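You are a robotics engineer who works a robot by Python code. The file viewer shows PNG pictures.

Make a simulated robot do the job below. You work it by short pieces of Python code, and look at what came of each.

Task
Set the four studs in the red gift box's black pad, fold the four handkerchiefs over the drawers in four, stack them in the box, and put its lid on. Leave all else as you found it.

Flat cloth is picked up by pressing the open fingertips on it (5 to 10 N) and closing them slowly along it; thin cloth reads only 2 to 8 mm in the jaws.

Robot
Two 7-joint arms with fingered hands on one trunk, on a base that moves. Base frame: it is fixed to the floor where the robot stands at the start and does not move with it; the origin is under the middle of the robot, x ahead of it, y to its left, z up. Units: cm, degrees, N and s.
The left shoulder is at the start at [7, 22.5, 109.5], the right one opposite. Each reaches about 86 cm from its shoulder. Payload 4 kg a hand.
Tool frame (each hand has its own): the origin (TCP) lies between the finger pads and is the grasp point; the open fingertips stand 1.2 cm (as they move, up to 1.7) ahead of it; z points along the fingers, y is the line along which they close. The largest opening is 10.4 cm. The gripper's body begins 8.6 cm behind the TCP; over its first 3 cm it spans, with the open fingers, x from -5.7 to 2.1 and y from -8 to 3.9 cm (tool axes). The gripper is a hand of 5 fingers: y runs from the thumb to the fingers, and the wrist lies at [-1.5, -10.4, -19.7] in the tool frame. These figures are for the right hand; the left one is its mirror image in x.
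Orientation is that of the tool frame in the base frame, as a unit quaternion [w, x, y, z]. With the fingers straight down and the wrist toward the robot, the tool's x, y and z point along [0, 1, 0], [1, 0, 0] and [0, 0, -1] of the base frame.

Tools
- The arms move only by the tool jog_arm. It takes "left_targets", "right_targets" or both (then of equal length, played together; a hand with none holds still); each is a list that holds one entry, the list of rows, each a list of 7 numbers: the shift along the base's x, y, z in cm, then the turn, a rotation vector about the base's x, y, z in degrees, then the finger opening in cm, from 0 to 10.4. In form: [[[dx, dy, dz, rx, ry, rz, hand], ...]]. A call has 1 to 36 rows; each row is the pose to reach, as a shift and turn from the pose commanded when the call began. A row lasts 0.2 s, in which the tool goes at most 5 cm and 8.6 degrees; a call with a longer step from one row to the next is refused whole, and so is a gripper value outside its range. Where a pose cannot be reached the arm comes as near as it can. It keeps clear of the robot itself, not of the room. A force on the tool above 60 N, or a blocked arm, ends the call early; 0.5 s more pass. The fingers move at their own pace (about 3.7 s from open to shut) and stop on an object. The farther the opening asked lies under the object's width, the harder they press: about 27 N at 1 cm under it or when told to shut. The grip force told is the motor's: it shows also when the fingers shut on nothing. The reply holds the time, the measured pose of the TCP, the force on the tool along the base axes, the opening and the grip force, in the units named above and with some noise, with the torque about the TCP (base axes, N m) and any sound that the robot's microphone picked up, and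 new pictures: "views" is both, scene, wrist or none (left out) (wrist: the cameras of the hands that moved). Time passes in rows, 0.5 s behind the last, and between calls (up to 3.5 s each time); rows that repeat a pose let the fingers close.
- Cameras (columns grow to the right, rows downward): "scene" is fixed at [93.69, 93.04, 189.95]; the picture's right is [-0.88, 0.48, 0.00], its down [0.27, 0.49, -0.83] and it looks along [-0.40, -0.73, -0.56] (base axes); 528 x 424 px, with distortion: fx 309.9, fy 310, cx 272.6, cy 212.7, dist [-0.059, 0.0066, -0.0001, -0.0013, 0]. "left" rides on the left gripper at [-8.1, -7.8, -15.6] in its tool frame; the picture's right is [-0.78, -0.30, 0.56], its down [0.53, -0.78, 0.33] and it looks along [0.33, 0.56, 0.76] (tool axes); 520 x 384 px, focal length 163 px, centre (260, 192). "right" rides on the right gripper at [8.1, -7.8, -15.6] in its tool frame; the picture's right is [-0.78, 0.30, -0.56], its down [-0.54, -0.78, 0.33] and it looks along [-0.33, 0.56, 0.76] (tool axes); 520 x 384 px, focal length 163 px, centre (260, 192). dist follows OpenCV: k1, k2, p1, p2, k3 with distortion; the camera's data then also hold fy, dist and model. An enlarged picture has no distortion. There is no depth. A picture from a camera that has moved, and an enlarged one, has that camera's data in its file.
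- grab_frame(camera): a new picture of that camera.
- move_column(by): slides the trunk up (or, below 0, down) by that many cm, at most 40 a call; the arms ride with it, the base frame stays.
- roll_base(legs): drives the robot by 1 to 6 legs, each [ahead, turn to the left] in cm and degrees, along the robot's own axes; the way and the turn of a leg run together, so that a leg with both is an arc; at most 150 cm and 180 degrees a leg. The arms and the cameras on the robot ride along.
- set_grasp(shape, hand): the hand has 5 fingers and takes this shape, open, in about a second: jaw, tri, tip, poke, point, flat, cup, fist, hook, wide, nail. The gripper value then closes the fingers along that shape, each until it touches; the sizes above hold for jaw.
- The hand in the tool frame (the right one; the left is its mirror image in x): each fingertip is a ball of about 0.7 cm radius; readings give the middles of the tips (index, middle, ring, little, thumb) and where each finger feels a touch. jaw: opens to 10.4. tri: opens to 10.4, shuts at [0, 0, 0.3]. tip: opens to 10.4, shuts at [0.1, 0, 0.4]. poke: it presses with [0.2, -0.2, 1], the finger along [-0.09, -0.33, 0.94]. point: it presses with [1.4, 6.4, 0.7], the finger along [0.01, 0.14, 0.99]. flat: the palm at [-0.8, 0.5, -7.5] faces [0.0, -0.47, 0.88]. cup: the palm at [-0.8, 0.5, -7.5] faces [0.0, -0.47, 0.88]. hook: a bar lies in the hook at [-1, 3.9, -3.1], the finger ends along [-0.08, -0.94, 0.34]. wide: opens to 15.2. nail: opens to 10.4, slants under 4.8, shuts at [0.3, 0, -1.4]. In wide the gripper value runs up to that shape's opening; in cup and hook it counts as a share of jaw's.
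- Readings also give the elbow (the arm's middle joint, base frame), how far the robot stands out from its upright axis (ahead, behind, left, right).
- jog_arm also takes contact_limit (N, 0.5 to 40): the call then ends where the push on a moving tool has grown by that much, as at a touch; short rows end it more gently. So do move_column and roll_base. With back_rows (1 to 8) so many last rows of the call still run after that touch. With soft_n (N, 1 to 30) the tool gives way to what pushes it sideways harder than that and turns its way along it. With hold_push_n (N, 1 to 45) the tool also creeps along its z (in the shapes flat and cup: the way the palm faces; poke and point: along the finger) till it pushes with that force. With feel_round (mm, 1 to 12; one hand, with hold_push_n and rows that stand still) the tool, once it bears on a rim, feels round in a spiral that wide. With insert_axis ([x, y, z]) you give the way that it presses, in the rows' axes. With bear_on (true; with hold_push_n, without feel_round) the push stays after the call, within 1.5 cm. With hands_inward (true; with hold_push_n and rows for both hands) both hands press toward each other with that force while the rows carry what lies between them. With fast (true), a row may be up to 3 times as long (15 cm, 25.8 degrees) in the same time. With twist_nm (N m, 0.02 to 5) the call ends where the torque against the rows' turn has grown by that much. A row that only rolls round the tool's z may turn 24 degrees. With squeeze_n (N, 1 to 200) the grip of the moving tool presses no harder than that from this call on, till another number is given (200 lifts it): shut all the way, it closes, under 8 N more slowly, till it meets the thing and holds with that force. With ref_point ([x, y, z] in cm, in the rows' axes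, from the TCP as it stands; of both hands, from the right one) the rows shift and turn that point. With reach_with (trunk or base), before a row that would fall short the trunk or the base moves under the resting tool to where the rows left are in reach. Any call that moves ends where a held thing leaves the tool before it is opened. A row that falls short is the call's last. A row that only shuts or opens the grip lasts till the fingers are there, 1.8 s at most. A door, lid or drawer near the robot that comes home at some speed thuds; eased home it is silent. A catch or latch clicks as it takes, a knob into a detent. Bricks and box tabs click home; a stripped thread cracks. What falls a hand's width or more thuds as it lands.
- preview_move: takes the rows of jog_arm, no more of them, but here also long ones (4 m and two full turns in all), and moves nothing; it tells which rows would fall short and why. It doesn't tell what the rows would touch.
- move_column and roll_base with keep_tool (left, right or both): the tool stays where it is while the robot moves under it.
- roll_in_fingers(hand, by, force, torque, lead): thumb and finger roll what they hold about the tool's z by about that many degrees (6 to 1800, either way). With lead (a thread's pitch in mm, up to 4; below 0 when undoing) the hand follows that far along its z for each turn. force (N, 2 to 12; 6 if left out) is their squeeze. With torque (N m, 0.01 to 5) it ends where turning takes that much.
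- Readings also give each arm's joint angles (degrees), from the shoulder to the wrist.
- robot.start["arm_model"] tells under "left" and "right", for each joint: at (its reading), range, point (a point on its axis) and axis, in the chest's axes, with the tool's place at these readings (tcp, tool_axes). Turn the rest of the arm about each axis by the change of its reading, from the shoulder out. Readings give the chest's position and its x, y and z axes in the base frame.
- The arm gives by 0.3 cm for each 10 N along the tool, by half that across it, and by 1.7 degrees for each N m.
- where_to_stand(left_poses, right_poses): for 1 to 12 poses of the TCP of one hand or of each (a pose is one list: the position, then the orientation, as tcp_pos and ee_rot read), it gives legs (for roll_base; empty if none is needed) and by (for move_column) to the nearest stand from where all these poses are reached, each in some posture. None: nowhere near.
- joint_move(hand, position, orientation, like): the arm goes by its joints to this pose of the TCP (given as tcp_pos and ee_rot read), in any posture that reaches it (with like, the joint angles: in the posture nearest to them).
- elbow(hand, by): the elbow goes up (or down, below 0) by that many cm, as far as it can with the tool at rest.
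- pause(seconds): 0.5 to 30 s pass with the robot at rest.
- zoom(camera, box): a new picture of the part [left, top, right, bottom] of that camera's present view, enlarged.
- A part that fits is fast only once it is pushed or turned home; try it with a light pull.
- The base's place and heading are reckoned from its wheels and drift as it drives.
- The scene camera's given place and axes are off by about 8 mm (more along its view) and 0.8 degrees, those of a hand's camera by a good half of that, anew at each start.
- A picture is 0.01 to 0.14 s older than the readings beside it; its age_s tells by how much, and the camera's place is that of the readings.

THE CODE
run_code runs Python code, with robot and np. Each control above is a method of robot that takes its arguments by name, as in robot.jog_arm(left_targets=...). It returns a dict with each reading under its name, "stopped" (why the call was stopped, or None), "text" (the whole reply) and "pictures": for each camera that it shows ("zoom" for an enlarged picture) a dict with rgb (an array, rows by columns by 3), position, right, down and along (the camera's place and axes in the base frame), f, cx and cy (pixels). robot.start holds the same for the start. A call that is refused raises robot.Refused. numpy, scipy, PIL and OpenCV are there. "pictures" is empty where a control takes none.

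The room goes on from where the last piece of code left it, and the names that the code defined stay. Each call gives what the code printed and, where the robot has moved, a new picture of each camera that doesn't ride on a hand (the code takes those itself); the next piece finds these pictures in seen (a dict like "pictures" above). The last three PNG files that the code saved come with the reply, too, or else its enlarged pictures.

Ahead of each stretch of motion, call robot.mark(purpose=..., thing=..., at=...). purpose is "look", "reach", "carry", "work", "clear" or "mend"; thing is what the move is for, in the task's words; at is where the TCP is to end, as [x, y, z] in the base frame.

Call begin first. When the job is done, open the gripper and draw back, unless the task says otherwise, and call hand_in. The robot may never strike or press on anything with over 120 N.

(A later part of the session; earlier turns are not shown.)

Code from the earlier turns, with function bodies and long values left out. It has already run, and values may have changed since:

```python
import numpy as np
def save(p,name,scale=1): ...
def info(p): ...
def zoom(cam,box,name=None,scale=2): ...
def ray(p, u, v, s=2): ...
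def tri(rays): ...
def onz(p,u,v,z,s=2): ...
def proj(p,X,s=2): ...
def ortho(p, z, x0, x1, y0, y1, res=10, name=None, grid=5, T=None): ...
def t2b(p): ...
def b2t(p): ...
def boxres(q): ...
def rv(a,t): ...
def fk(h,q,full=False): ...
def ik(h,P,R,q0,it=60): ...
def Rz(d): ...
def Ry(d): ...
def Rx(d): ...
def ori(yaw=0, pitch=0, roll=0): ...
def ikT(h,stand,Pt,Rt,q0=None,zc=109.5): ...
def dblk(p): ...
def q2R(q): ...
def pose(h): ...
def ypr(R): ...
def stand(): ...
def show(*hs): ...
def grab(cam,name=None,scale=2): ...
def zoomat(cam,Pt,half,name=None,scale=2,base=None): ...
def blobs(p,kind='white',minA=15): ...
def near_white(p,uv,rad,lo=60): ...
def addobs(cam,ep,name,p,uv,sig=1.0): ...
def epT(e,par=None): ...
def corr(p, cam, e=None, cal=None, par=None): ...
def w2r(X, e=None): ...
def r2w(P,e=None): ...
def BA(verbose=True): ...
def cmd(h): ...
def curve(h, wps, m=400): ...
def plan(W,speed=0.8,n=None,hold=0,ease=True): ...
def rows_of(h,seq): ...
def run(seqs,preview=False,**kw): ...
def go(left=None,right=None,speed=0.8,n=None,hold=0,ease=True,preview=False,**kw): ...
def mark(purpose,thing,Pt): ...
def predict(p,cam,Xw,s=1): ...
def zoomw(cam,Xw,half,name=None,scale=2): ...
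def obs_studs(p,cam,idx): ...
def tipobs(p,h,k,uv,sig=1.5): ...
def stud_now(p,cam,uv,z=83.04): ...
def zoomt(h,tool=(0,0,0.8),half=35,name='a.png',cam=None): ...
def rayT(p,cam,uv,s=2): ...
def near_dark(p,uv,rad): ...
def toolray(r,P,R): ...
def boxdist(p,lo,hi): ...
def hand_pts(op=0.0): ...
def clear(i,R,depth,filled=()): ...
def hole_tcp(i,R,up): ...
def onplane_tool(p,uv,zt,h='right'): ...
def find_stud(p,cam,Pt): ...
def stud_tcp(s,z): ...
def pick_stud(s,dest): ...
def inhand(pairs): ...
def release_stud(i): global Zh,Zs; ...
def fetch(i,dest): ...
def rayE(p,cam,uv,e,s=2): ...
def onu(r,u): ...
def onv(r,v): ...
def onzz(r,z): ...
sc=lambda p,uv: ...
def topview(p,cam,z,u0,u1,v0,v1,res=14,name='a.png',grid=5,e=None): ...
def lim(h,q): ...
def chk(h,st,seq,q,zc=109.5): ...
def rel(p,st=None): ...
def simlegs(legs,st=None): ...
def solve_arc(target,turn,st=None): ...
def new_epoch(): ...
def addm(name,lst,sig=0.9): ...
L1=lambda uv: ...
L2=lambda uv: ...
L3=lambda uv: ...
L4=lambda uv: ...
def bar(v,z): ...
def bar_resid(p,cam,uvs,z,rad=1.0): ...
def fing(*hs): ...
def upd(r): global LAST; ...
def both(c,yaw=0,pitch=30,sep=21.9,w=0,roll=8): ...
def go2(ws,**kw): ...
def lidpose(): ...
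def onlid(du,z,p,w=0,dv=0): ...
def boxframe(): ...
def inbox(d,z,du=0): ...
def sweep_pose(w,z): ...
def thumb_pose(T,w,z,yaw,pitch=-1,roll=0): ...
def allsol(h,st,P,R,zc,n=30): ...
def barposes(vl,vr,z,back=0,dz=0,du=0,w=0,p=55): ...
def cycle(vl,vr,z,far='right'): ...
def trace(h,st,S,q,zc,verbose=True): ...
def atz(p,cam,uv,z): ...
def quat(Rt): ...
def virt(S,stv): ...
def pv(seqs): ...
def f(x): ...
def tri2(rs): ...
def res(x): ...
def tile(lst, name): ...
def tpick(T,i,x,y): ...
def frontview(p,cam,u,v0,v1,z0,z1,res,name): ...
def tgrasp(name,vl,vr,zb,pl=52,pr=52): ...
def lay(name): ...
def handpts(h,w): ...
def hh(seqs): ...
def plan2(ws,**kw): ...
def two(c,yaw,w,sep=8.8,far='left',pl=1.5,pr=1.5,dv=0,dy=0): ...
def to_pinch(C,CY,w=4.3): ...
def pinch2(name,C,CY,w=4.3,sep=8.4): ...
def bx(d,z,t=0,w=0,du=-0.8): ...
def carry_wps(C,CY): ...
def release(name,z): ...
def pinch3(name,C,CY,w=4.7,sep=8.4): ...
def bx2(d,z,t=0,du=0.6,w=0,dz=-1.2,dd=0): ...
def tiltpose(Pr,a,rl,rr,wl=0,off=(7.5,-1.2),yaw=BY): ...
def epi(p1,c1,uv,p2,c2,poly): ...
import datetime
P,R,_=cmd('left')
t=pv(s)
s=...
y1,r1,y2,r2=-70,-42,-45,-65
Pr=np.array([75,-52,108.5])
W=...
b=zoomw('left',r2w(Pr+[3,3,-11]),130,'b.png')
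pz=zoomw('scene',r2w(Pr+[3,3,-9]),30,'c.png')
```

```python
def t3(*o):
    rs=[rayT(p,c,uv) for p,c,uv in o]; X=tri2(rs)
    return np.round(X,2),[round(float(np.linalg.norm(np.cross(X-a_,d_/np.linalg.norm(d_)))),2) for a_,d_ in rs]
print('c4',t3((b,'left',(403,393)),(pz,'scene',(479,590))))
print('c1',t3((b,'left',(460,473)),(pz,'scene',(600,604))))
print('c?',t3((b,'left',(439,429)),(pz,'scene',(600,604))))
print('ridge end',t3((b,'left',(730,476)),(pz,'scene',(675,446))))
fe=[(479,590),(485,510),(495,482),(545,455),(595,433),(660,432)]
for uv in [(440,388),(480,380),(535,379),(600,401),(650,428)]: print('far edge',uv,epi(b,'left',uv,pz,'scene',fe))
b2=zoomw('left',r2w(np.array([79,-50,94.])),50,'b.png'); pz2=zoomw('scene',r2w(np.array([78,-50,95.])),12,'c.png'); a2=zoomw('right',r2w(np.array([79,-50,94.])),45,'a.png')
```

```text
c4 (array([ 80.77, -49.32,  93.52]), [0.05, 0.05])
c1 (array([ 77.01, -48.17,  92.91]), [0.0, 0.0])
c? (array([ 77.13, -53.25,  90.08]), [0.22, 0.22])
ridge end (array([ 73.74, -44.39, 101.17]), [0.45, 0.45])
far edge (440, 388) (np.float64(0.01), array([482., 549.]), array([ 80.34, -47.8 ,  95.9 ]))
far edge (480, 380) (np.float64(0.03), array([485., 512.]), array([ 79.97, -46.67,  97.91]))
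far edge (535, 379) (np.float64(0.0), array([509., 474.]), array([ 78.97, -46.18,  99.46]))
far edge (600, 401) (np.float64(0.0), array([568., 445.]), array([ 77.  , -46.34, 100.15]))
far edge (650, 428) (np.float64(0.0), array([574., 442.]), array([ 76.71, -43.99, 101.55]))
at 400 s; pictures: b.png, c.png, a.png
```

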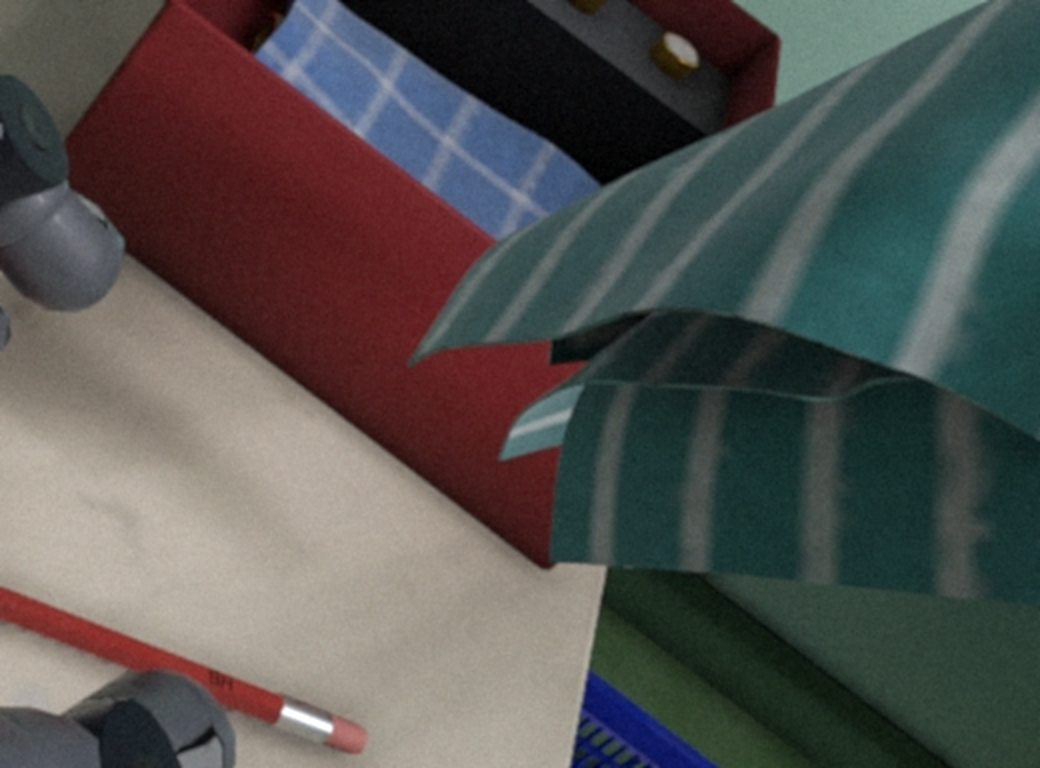

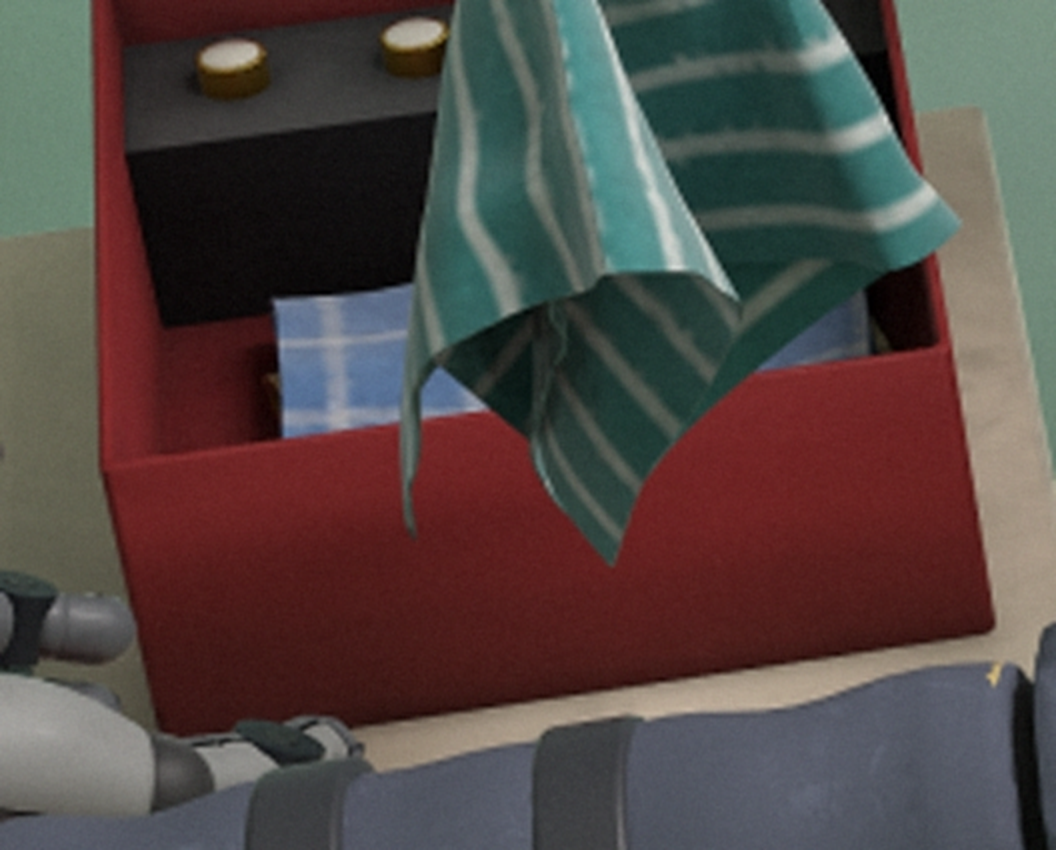

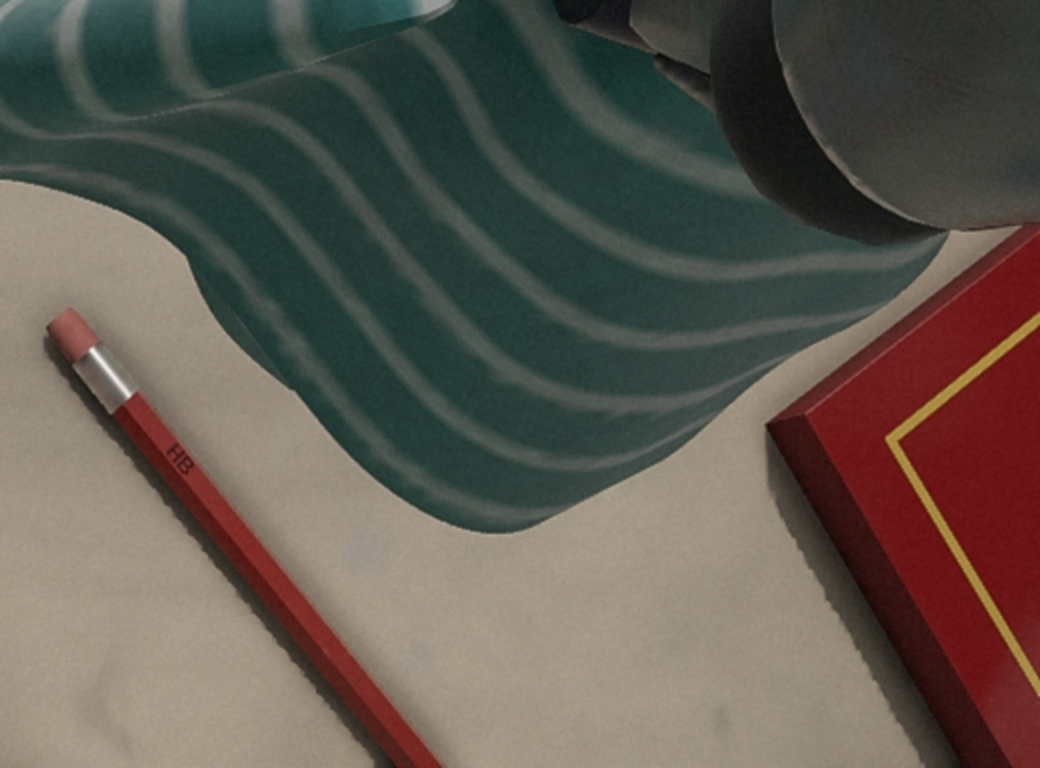

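```python
print('c2',epi(b2,'left',(500,460),pz2,'scene',[(535,430),(540,470),(570,515),(613,567)]))
print('c3',epi(b2,'left',(553,362),pz2,'scene',[(440,368),(530,440)]))
Rc=ori(-8,8,-80); Pc=np.array([80.9,-49.6,95.9])
W=[(Pc-7*Rc[:,2]+[0.8,0,0],ori(-20,5,-75),3.0),(Pc-3.6*Rc[:,2],Rc,2.6)]
s=plan({'left':W+[(Pc,Rc,2.6)],'right':[cmd('right')]*3},speed=0.6); t=pv(s); print(hh(s).min(),t); assert t.startswith('every')
mark('mend','teal handkerchief',Pc)
r=go(left=W,speed=0.6); show('left','right')
b2=zoomw('left',r2w(np.array([80,-49,95.])),70,'b.png'); pz2=zoomw('scene',r2w(np.array([80,-48,96.])),16,'c.png'); a2=zoomw('right',r2w(np.array([80,-48,96.])),50,'a.png')
```

```text
c2 (np.float64(0.01), array([600., 551.]), array([ 77.38, -52.36,  90.7 ]))
c3 (np.float64(0.31), array([530., 440.]), array([ 78.32, -51.84,  93.65]))
9.7 every row is in reach
t 402.9 stopped None stand [ 32.9  -60.82  12.6 ] chest z 116.12
  left [ 81.33 -46.06  96.54] ypr [ -8.1   8.4 -79.7] w 2.7 grip 0.2 F [-2.44  0.4  -0.6 ] q [38.3, 46.5, -53.0, 98.7, 141.0, -31.8, -7.9]
  right [ 74.94 -51.98 108.51] ypr [134.9   1.6  15.2] w 0.44 grip 14.6 F [-0.44  0.62 -0.5 ] q [91.4, 18.5, -72.8, 81.1, 129.0, -96.0, -46.5]
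at 403 s; pictures: scene, b.png, c.png, a.png
```

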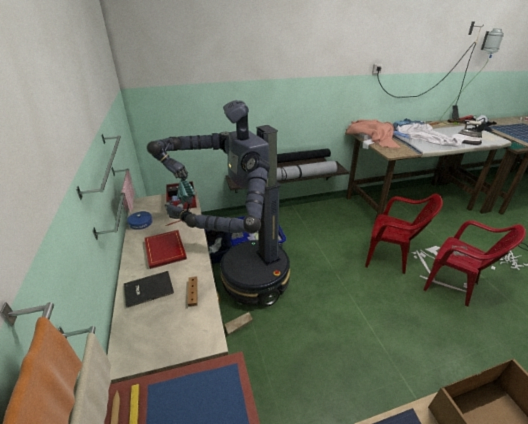

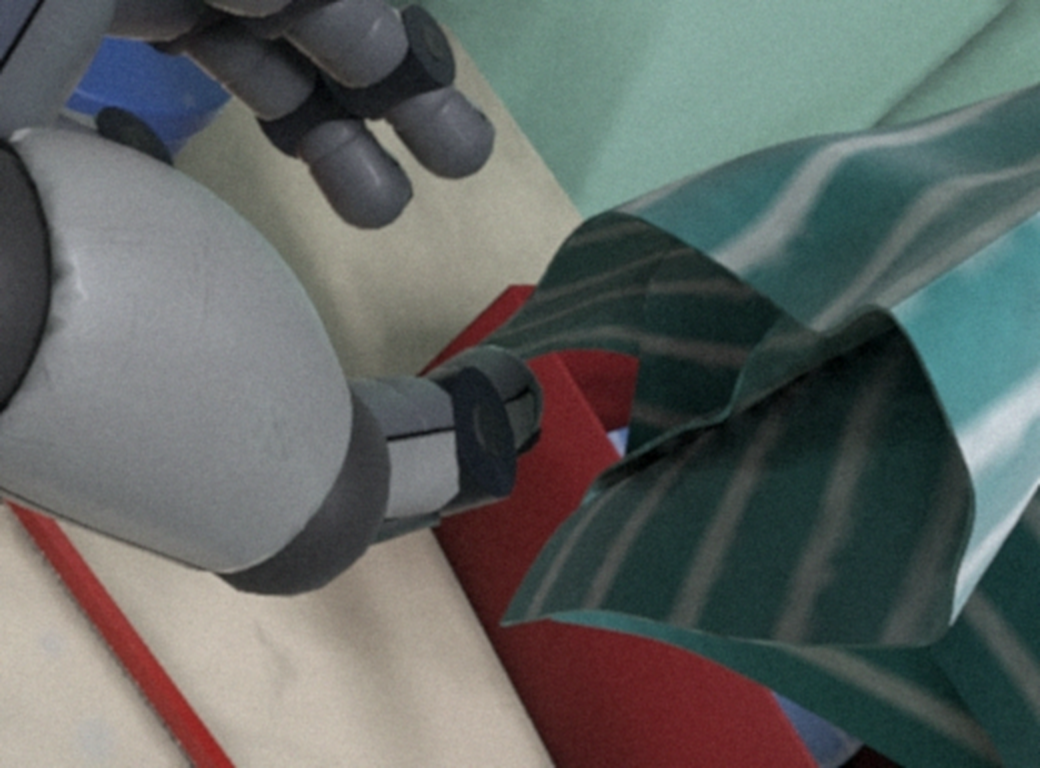

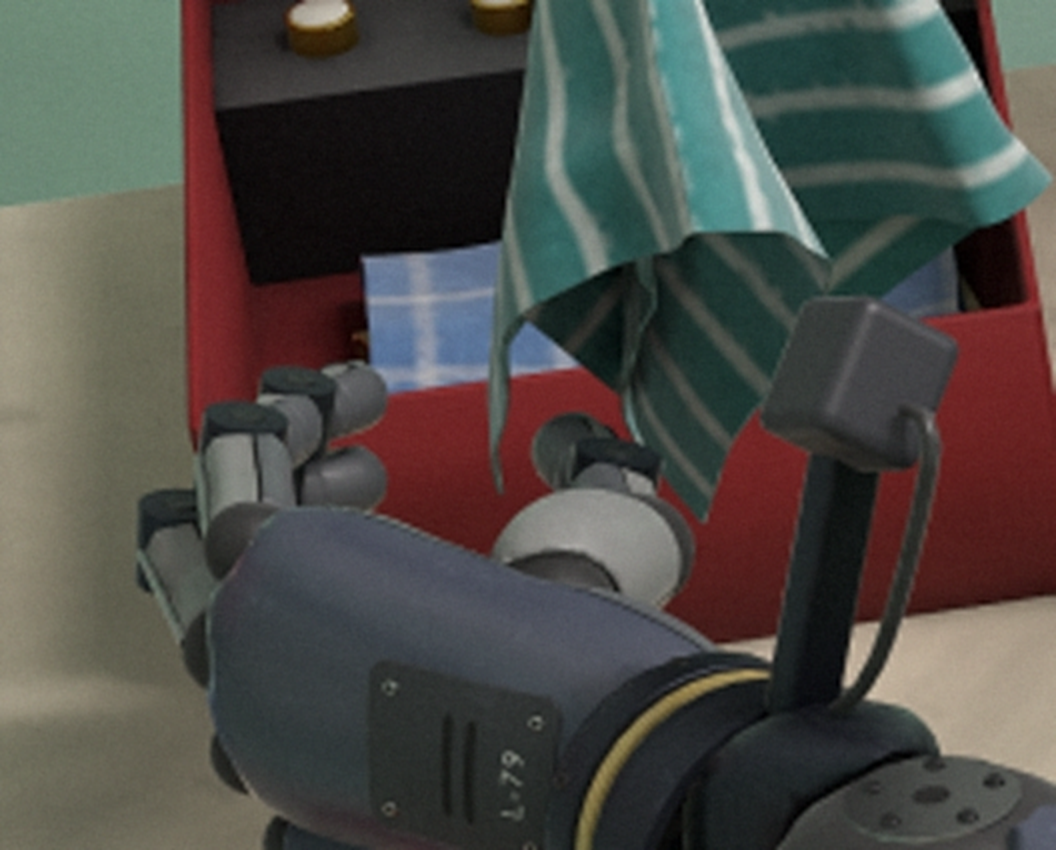

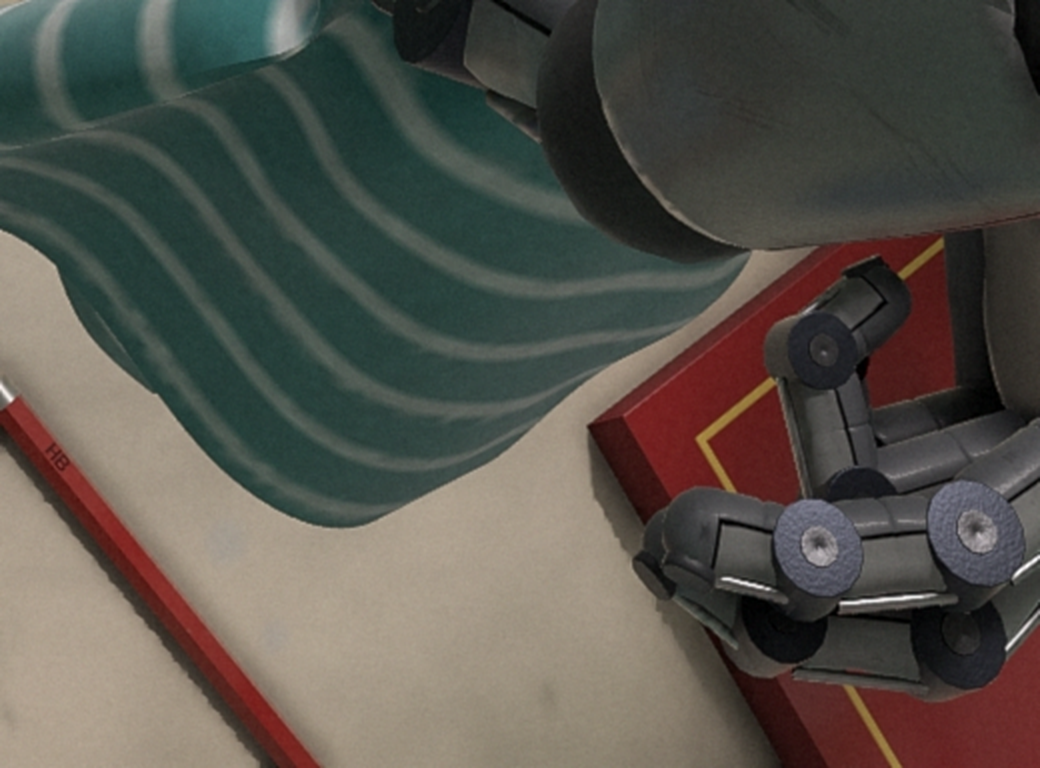

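```python
Pc=np.array([80.6,-49.6,95.9])
r=go(left=[(Pc,Rc,2.4)],n=6); r=go(left=[(None,None,0)],n=5,ease=False,hold=3,squeeze_n=14); show('left','right')
b2=zoomt('left',(0,0,0.5),55,'b.png'); pz2=zoomw('scene',r2w(np.array([80,-49,96.])),14,'c.png')
```

```text
t 408.2 stopped None stand [ 32.9  -60.82  12.6 ] chest z 116.12
  left [ 80.59 -49.54  95.92] ypr [ -8.2   8.4 -79.7] w 0.41 grip 13.5 F [-1.68  0.66 -0.4 ] q [38.3, 44.3, -56.1, 101.7, 137.4, -26.5, -5.8]
  right [ 74.94 -51.98 108.52] ypr [134.9   1.6  15.2] w 0.44 grip 15.5 F [-0.48  0.82 -0.5 ] q [91.4, 18.5, -72.8, 81.1, 129.0, -96.0, -46.5]
at 409 s; pictures: scene, b.png, c.png
```

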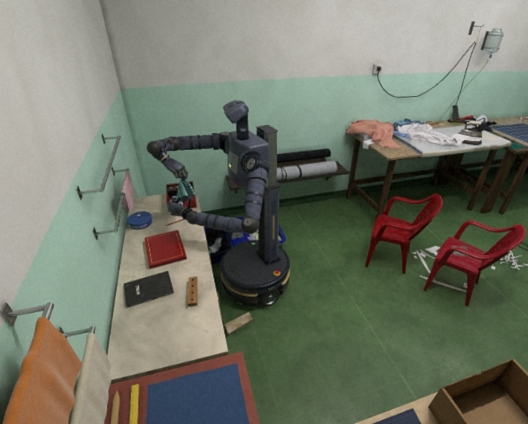

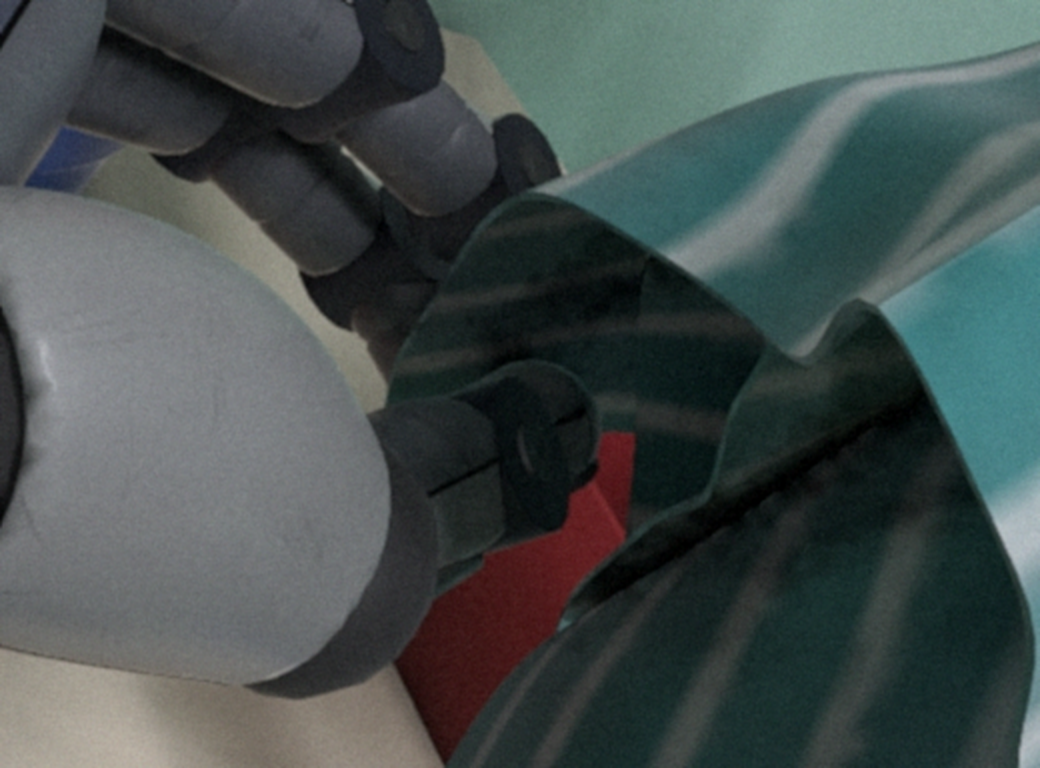

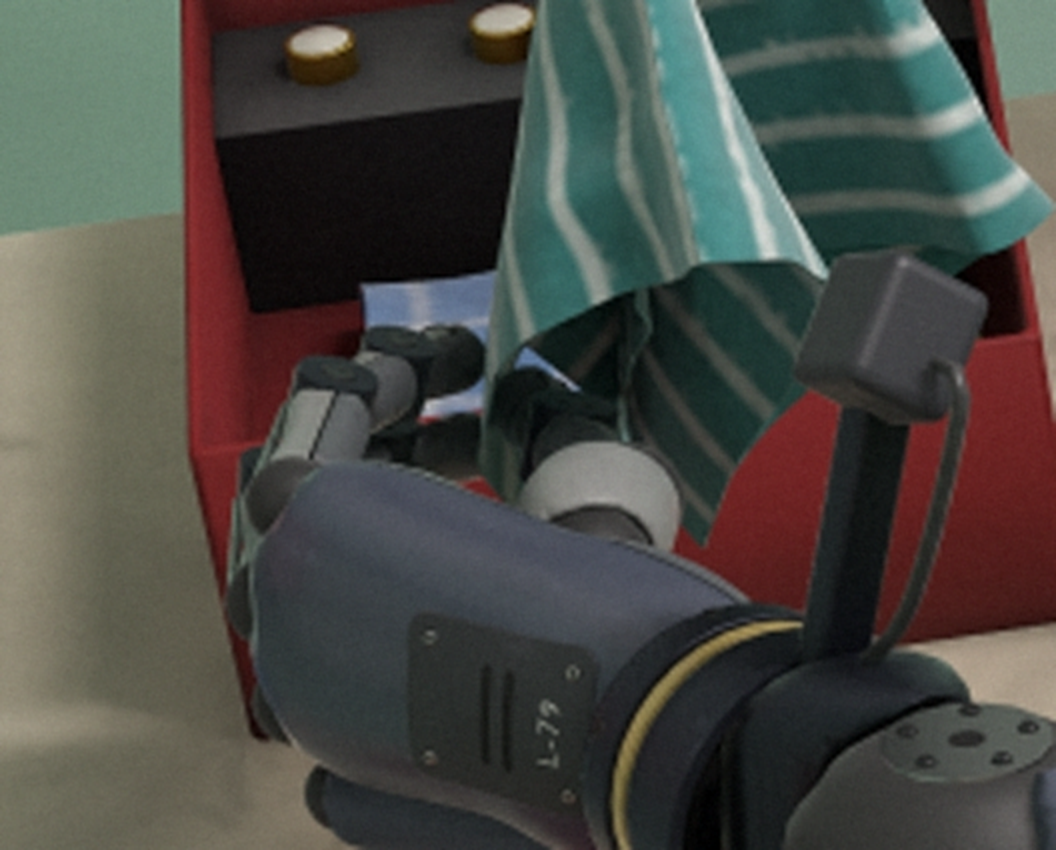

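```python
W=[((np.array([82,-42,102.]),ori(-6,12,-55),0),(np.array([76,-51,108.]),ori(120,1.5,10),0)),
   ((np.array([84,-38,111.]),ori(-3,22,-25),0),(np.array([79.5,-49.5,109]),ori(98,3,5),0)),
   ((np.array([85,-36,121.]),ori(0,32,0),0),(np.array([84,-45.5,112.]),ori(72,8,10),0))]
W2=[((np.array([85,-35,121.5]),ori(0,32,0),0),(np.array([84.5,-49,114.]),ori(60,10,12),4.5)),((np.array([85,-34,121.5]),ori(0,32,0),0),(np.array([84,-60,110.]),ori(25,25,15),4.5))]
s=plan2(W+W2,speed=0.6); t=pv(s); print(hh(s),t); assert t.startswith('every') and hh(s).min()>0.8
mark('mend','teal handkerchief',W[-1][0][0])
r=go2(W,speed=0.55); show('left','right'); assert not r['stopped']
r=go(right=[(None,None,3.5)],n=1)
r=go2(W2,speed=0.6,hold=3); show('left','right')
a=grab('right','a.png'); b=grab('left','b.png'); pz=zoomw('scene',r2w(np.array([85,-34,104.])),55,'c.png')
```

```text
[ 9.5  9.   8.7  8.5  7.8  7.   6.2  5.6  5.3  5.3  5.1  5.   4.9  5.   5.   4.9  4.7  4.7  5.8  8.   9.9 11.1 11.9 12.9 14.  15.2 16.5 17.6 18. ] every row is in reach
t 417.3 stopped None stand [ 32.9  -60.82  12.6 ] chest z 116.06
  left [ 85.03 -36.05 120.88] ypr [-0.2 32.1  0.3] w 0.33 grip 14.1 F [-0.83 -2.33 -2.6 ] q [110.1, 51.5, -81.1, 121.8, 53.0, -69.7, 65.5]
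  right [ 83.91 -45.4  112.07] ypr [72.1  8.1  9.9] w 0.44 grip 15.1 F [-2.03  2.33  2.1 ] q [100.0, 27.6, -80.0, 91.7, 103.4, -58.3, 8.4]
t 421.7 stopped None stand [ 32.9  -60.82  12.6 ] chest z 116.16
  left [ 85.03 -33.96 121.46] ypr [-0.3 32.1  0.3] w 0.33 grip 14.0 F [ 0.18 -0.37  1.7 ] q [109.8, 54.5, -80.3, 120.8, 54.9, -67.6, 61.9]
  right [ 83.93 -59.97 110.02] ypr [25.  24.8 15.3] w 4.4 grip 0.1 F [-1.18  0.26  1.2 ] q [98.3, 59.0, -84.7, 135.1, 47.5, -58.6, 79.9]
at 423 s; pictures: scene, a.png, b.png, c.png
```

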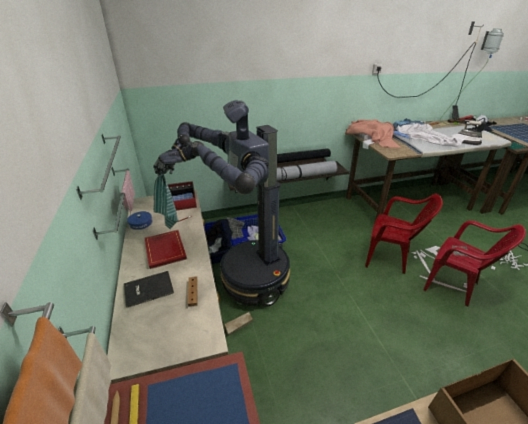

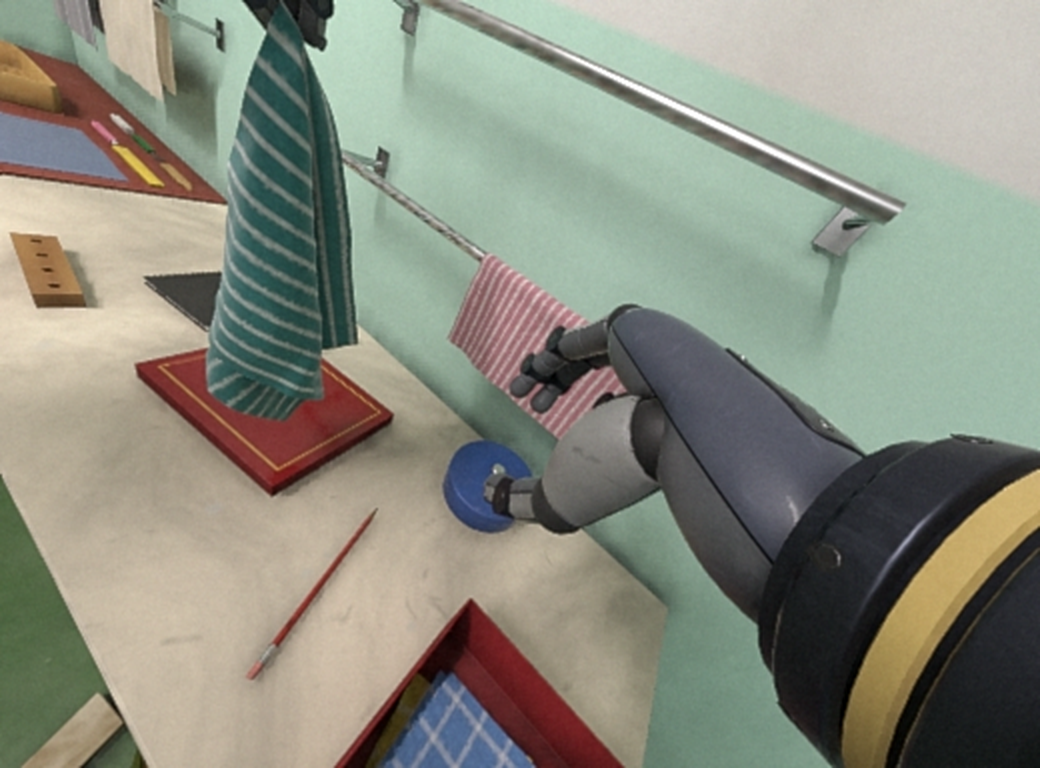

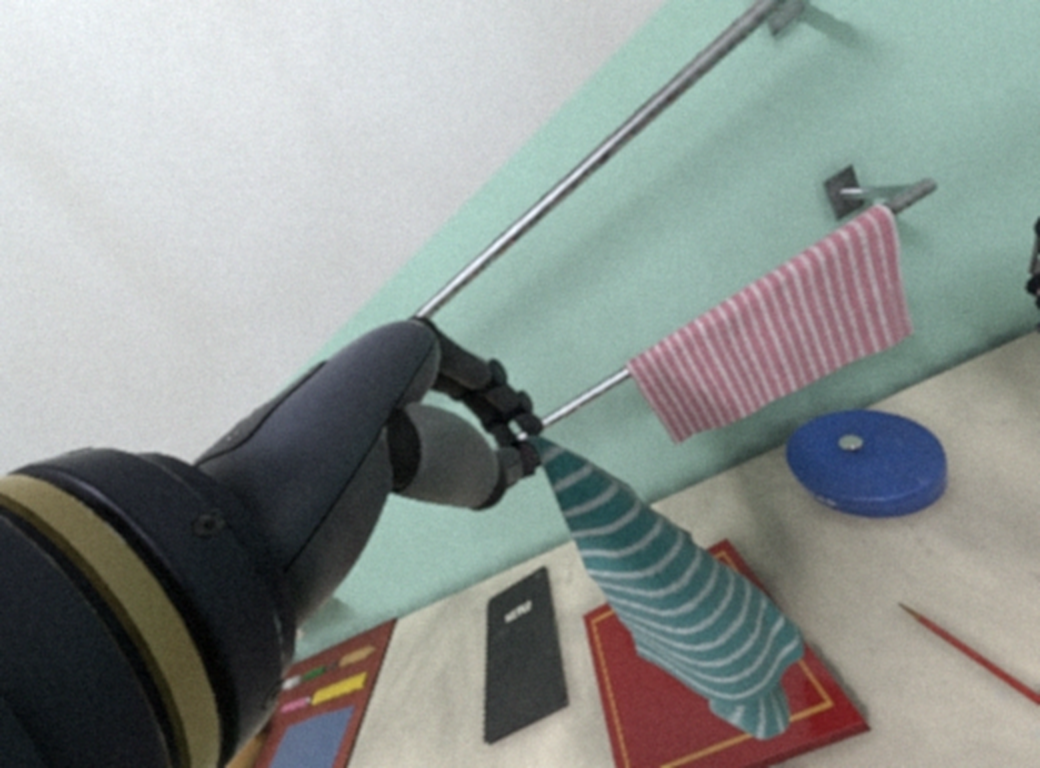

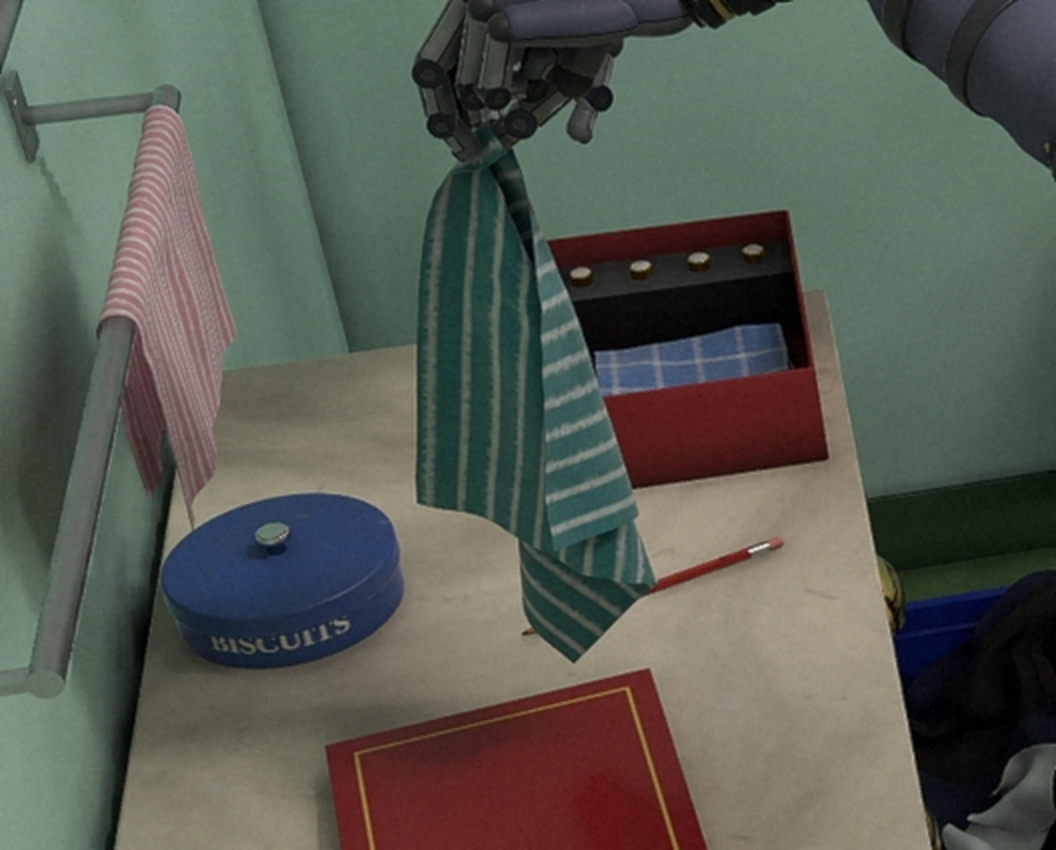

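```python
print('A',t3((a,'right',(357,343)),(pz,'scene',(417,502))))
W=[((np.array([85,-33,122.]),ori(-72,36,0),0),(np.array([84,-54,101.]),ori(5,12,65),4.5))]
s=plan2(W,speed=0.5); t=pv(s); print(hh(s).min(),t); assert t.startswith('every')
mark('mend','teal handkerchief',W[-1][1][0])
r=go2(W,speed=0.5,hold=2); show('left','right')
a=zoomw('right',r2w(np.array([85,-38,101.])),130,'a.png'); b=zoomw('left',r2w(np.array([84,-38,100.])),70,'b.png'); pz=zoomw('scene',r2w(np.array([85,-37,103.])),45,'c.png')
```

```text
A (array([ 92.31, -37.04,  98.07]), [0.34, 0.34])
18.3 every row is in reach
t 428.9 stopped None stand [ 32.9  -60.82  12.6 ] chest z 116.11
  left [ 84.98 -32.95 121.97] ypr [-72.4  35.9   0.4] w 0.33 grip 13.8 F [-1.45  0.1  -0.4 ] q [90.0, 47.4, -59.7, 73.9, 140.5, -74.3, -52.6]
  right [ 83.95 -54.   101.  ] ypr [ 5.2 12.2 64.9] w 4.4 grip 0.2 F [-1.83  1.86  2.8 ] q [55.2, 56.4, -72.0, 127.3, 5.8, -30.2, 129.6]
at 429 s; pictures: scene, a.png, b.png, c.png
```

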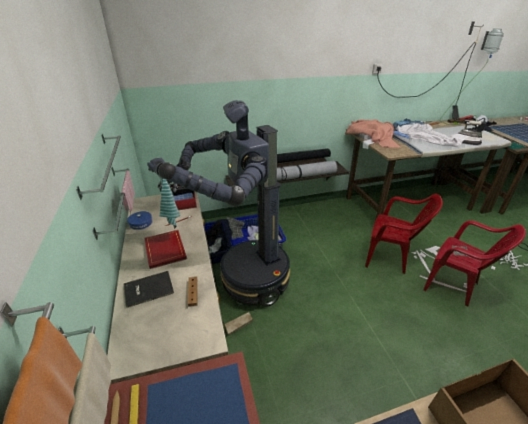

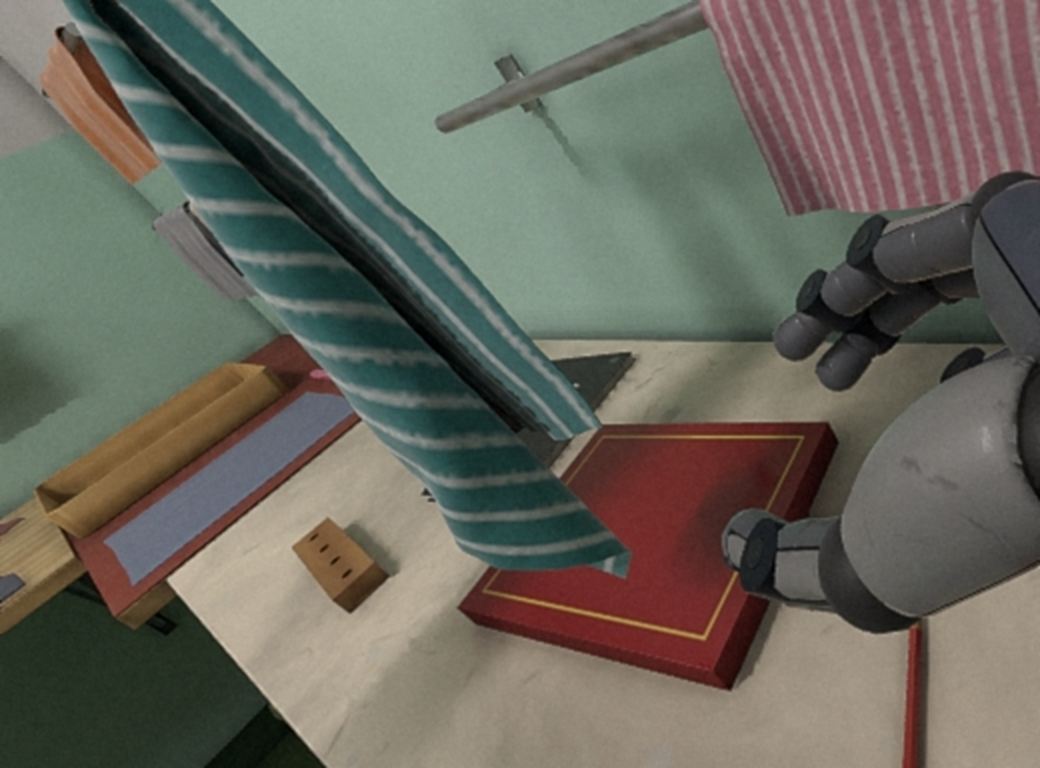

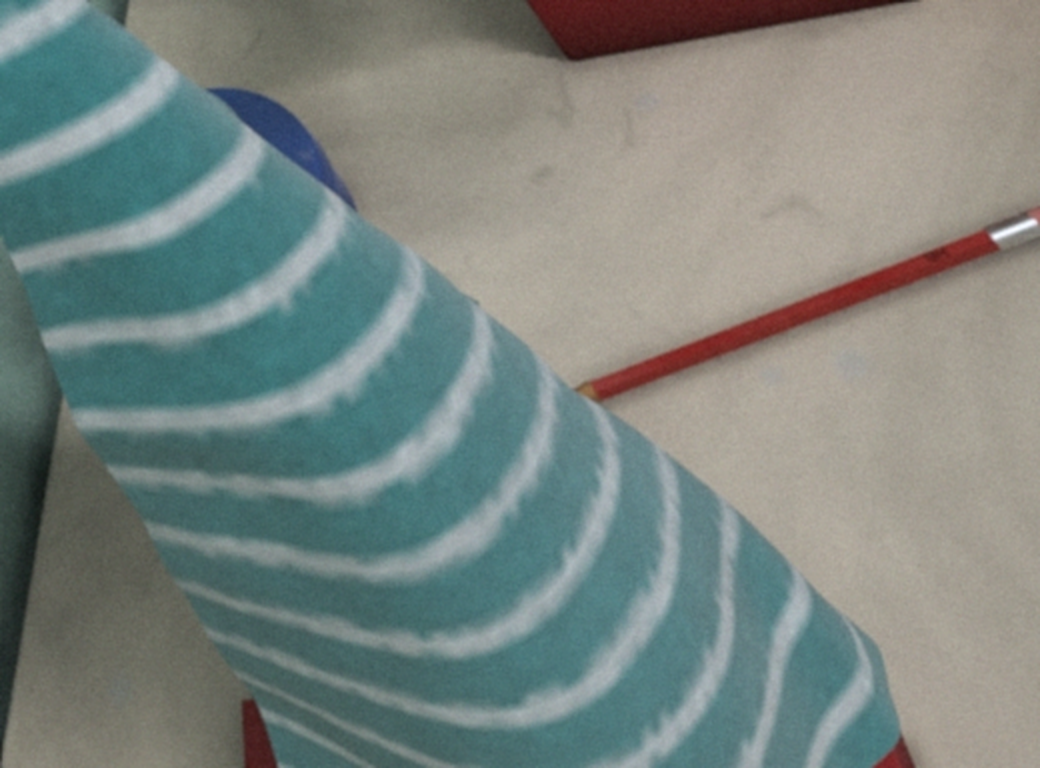

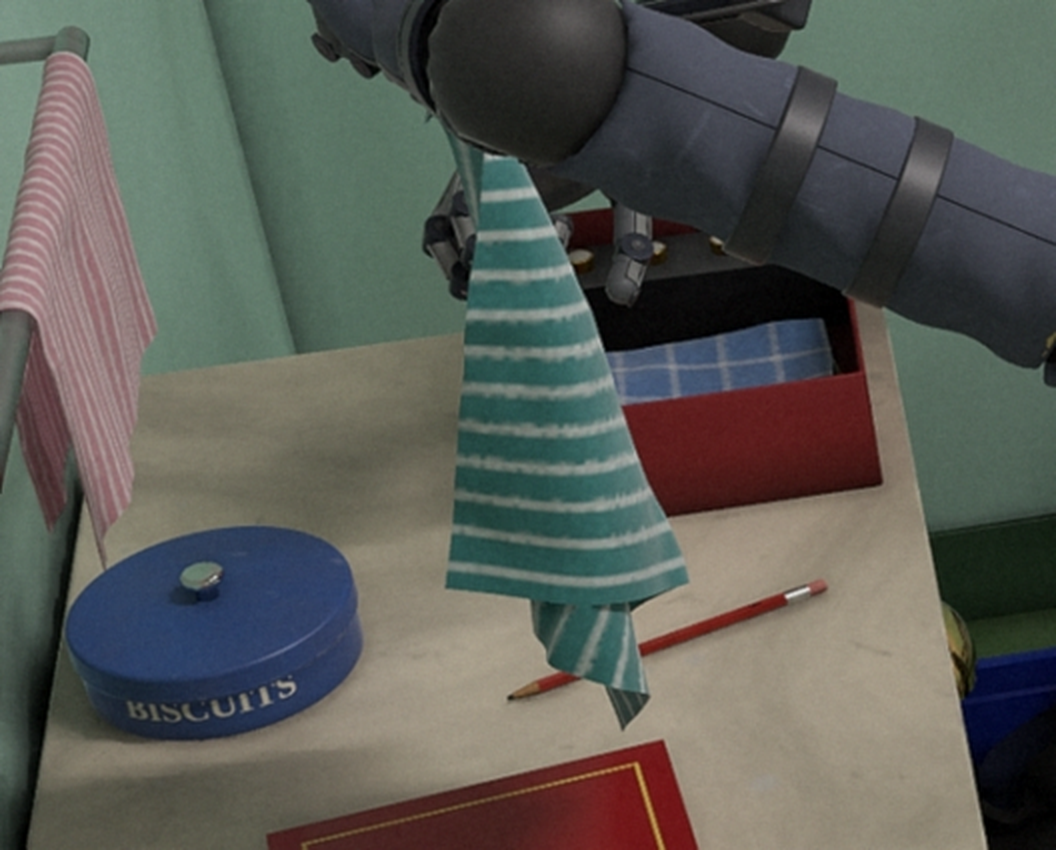

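```python
print('A',t3((a,'right',(601,428)),(b,'left',(478,298))))
o,d=rayT(a,'right',(601,428)); print([np.round(o+d*(z-o[2])/d[2],1) for z in (99,98.5,98,97.5)])
aA=a
Rr=ori(5,8,75)
mark('mend','teal handkerchief',[85,-46,101.5])
r=go(right=[(np.array([85,-46.5,101.6]),Rr,4.4)],speed=0.5); show('right')
a=zoomw('right',r2w(np.array([85,-40,100.])),80,'a.png'); b=zoomw('left',r2w(np.array([85,-42,100.])),45,'b.png')
```

```text
A (array([ 85.33, -41.22,  98.27]), [0.05, 0.05])
[array([ 84.7, -42.5,  99. ]), array([ 85.1, -41.7,  98.5]), array([ 85.5, -40.8,  98. ]), array([ 85.9, -39.9,  97.5])]
t 430.5 stopped None stand [ 32.9  -60.82  12.6 ] chest z 116.03
  right [ 84.96 -46.44 101.59] ypr [ 4.8  7.9 75.2] w 4.33 grip 0.1 F [-1.53  1.41  3.2 ] q [51.6, 41.5, -68.4, 117.9, 1.7, -29.6, 135.4]
at 431 s; pictures: scene, a.png, b.png
```

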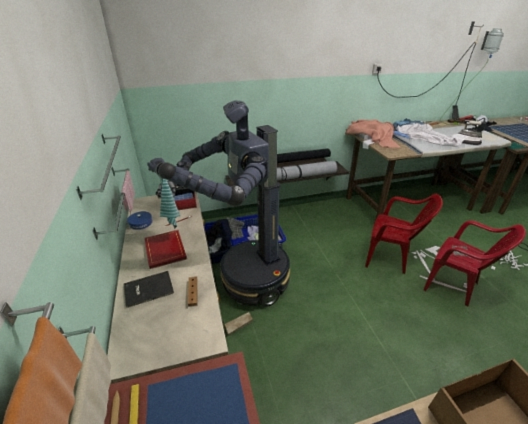

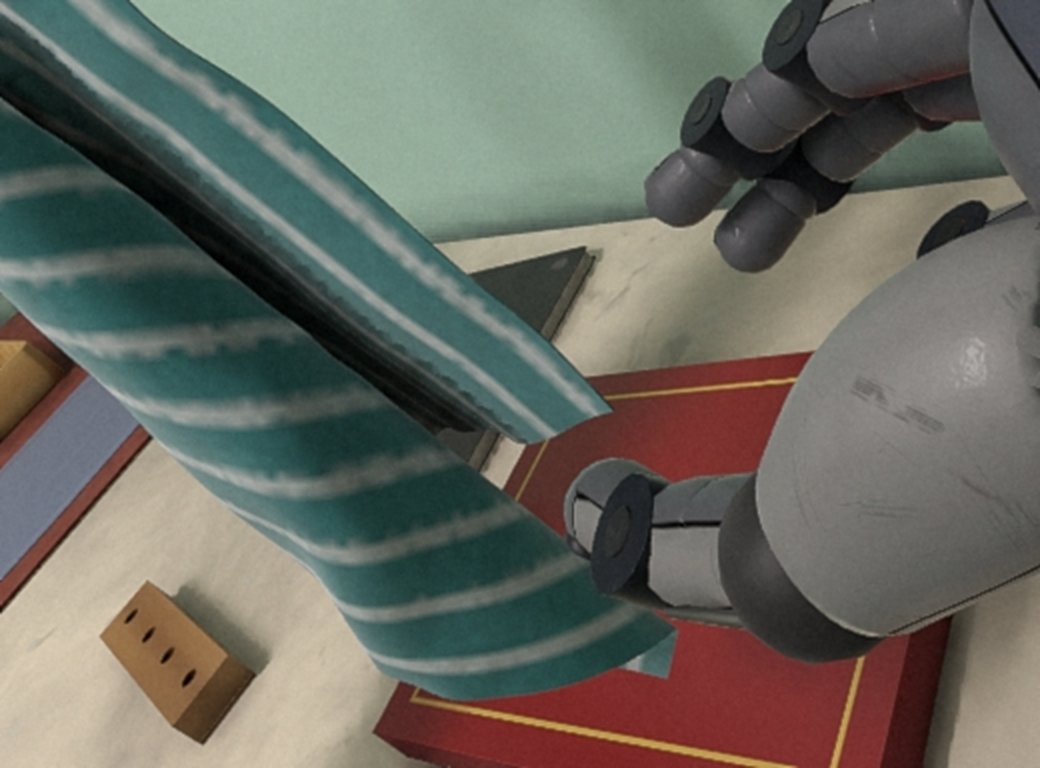

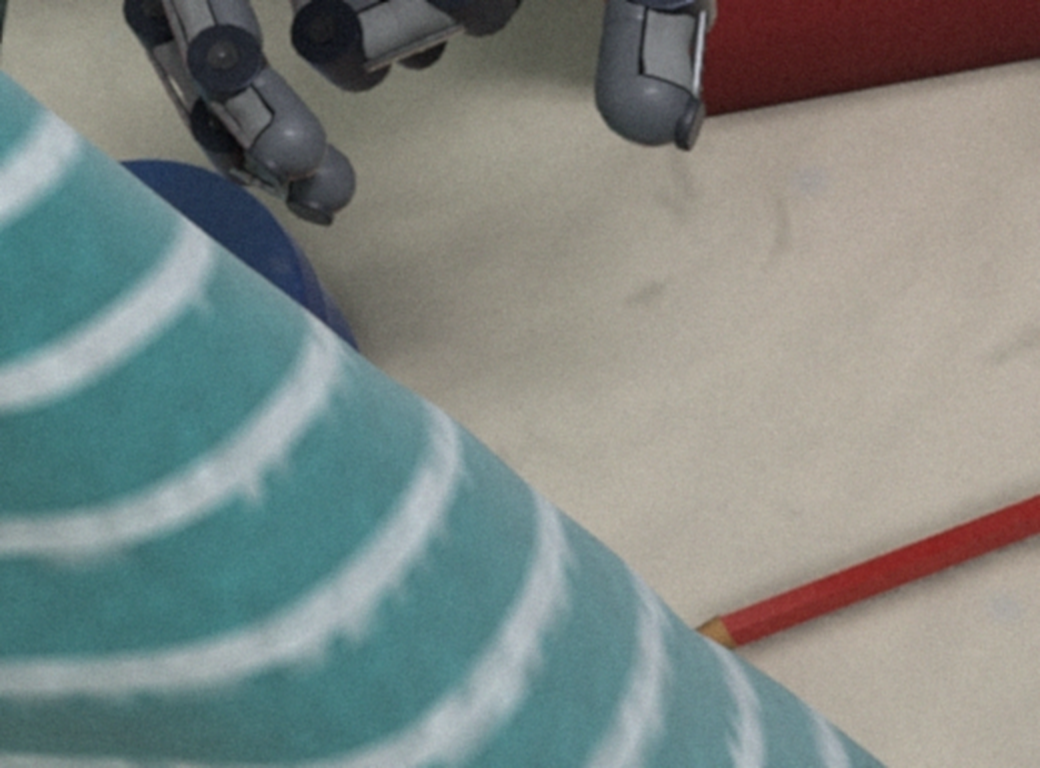

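```python
print('A',t3((aA,'right',(601,428)),(a,'right',(612,410))))
print('s1',t3((aA,'right',(588,431)),(a,'right',(592,415))))
print('s2',t3((aA,'right',(567,438)),(a,'right',(552,436))))
print('fold',t3((aA,'right',(556,440)),(a,'right',(527,443))))
print('edge',[epi(aA,'right',uv,a,'right',[(612,410),(520,318),(435,243),(290,115),(160,25)]) for uv in [(575,388),(540,348),(500,303)]])
print('pleat',t3((aA,'right',(631,551)),(a,'right',(678,631))))
o,d=rayT(a,'right',(612,410)); print([np.round(o+d*(z-o[2])/d[2],1) for z in (99,98.5,98,97.5)])
```

```text
A (array([ 85.67, -40.77,  97.99]), [0.17, 0.17])
s1 (array([ 85.23, -40.65,  98.31]), [0.23, 0.23])
s2 (array([ 84.79, -39.33,  98.07]), [0.18, 0.18])
fold (array([ 84.9 , -37.75,  97.55]), [0.14, 0.14])
edge [(np.float64(0.0), array([591., 389.]), array([ 82.14, -48.42, 104.01])), (np.float64(0.0), array([541., 339.]), array([ 80.71, -51.35, 106.79])), (np.float64(0.0), array([448., 255.]), array([ 80.33, -51.97, 108.35]))]
pleat (array([ 84.49, -36.77,  89.16]), [0.04, 0.04])
[array([ 85.2, -42.2,  99. ]), array([ 85.5, -41.5,  98.5]), array([ 85.8, -40.8,  98. ]), array([ 86.2, -40.1,  97.5])]
at 431 s; pictures: none, as the robot has not moved
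```

```python
Rr=ori(12,5,78); Pa=np.array([85.2,-39.1,100.3])
W=[(Pa-3.5*Rr[:,2],Rr,3.8),(Pa,Rr,3.6)]
print(go(right=W,preview=True)[:60])
mark('mend','teal handkerchief',Pa)
r=go(right=W,n=9); a0=zoomt('right',(0,0,0.5),60,'b.png')
r=go(right=[(None,None,0)],n=6,ease=False,hold=3,squeeze_n=14); show('left','right')
a=zoomt('right',(0,0,0.5),60,'a.png')
```

```text
every row is in reach
right fingertips at the last pose, as 
t 437.8 stopped None stand [ 32.9  -60.82  12.6 ] chest z 116.05
  left [ 84.98 -32.94 121.97] ypr [-72.4  35.9   0.4] w 0.33 grip 14.7 F [-1.94 -0.01 -0.6 ] q [90.1, 47.4, -59.8, 73.9, 140.5, -74.3, -52.5]
  right [ 85.15 -39.08 100.28] ypr [12.   5.  78.1] w 0.18 grip 13.7 F [-2.49  0.18  2.6 ] q [55.9, 30.2, -73.0, 104.4, 6.2, -20.6, 134.2]
at 438 s; pictures: scene, b.png, a.png
```

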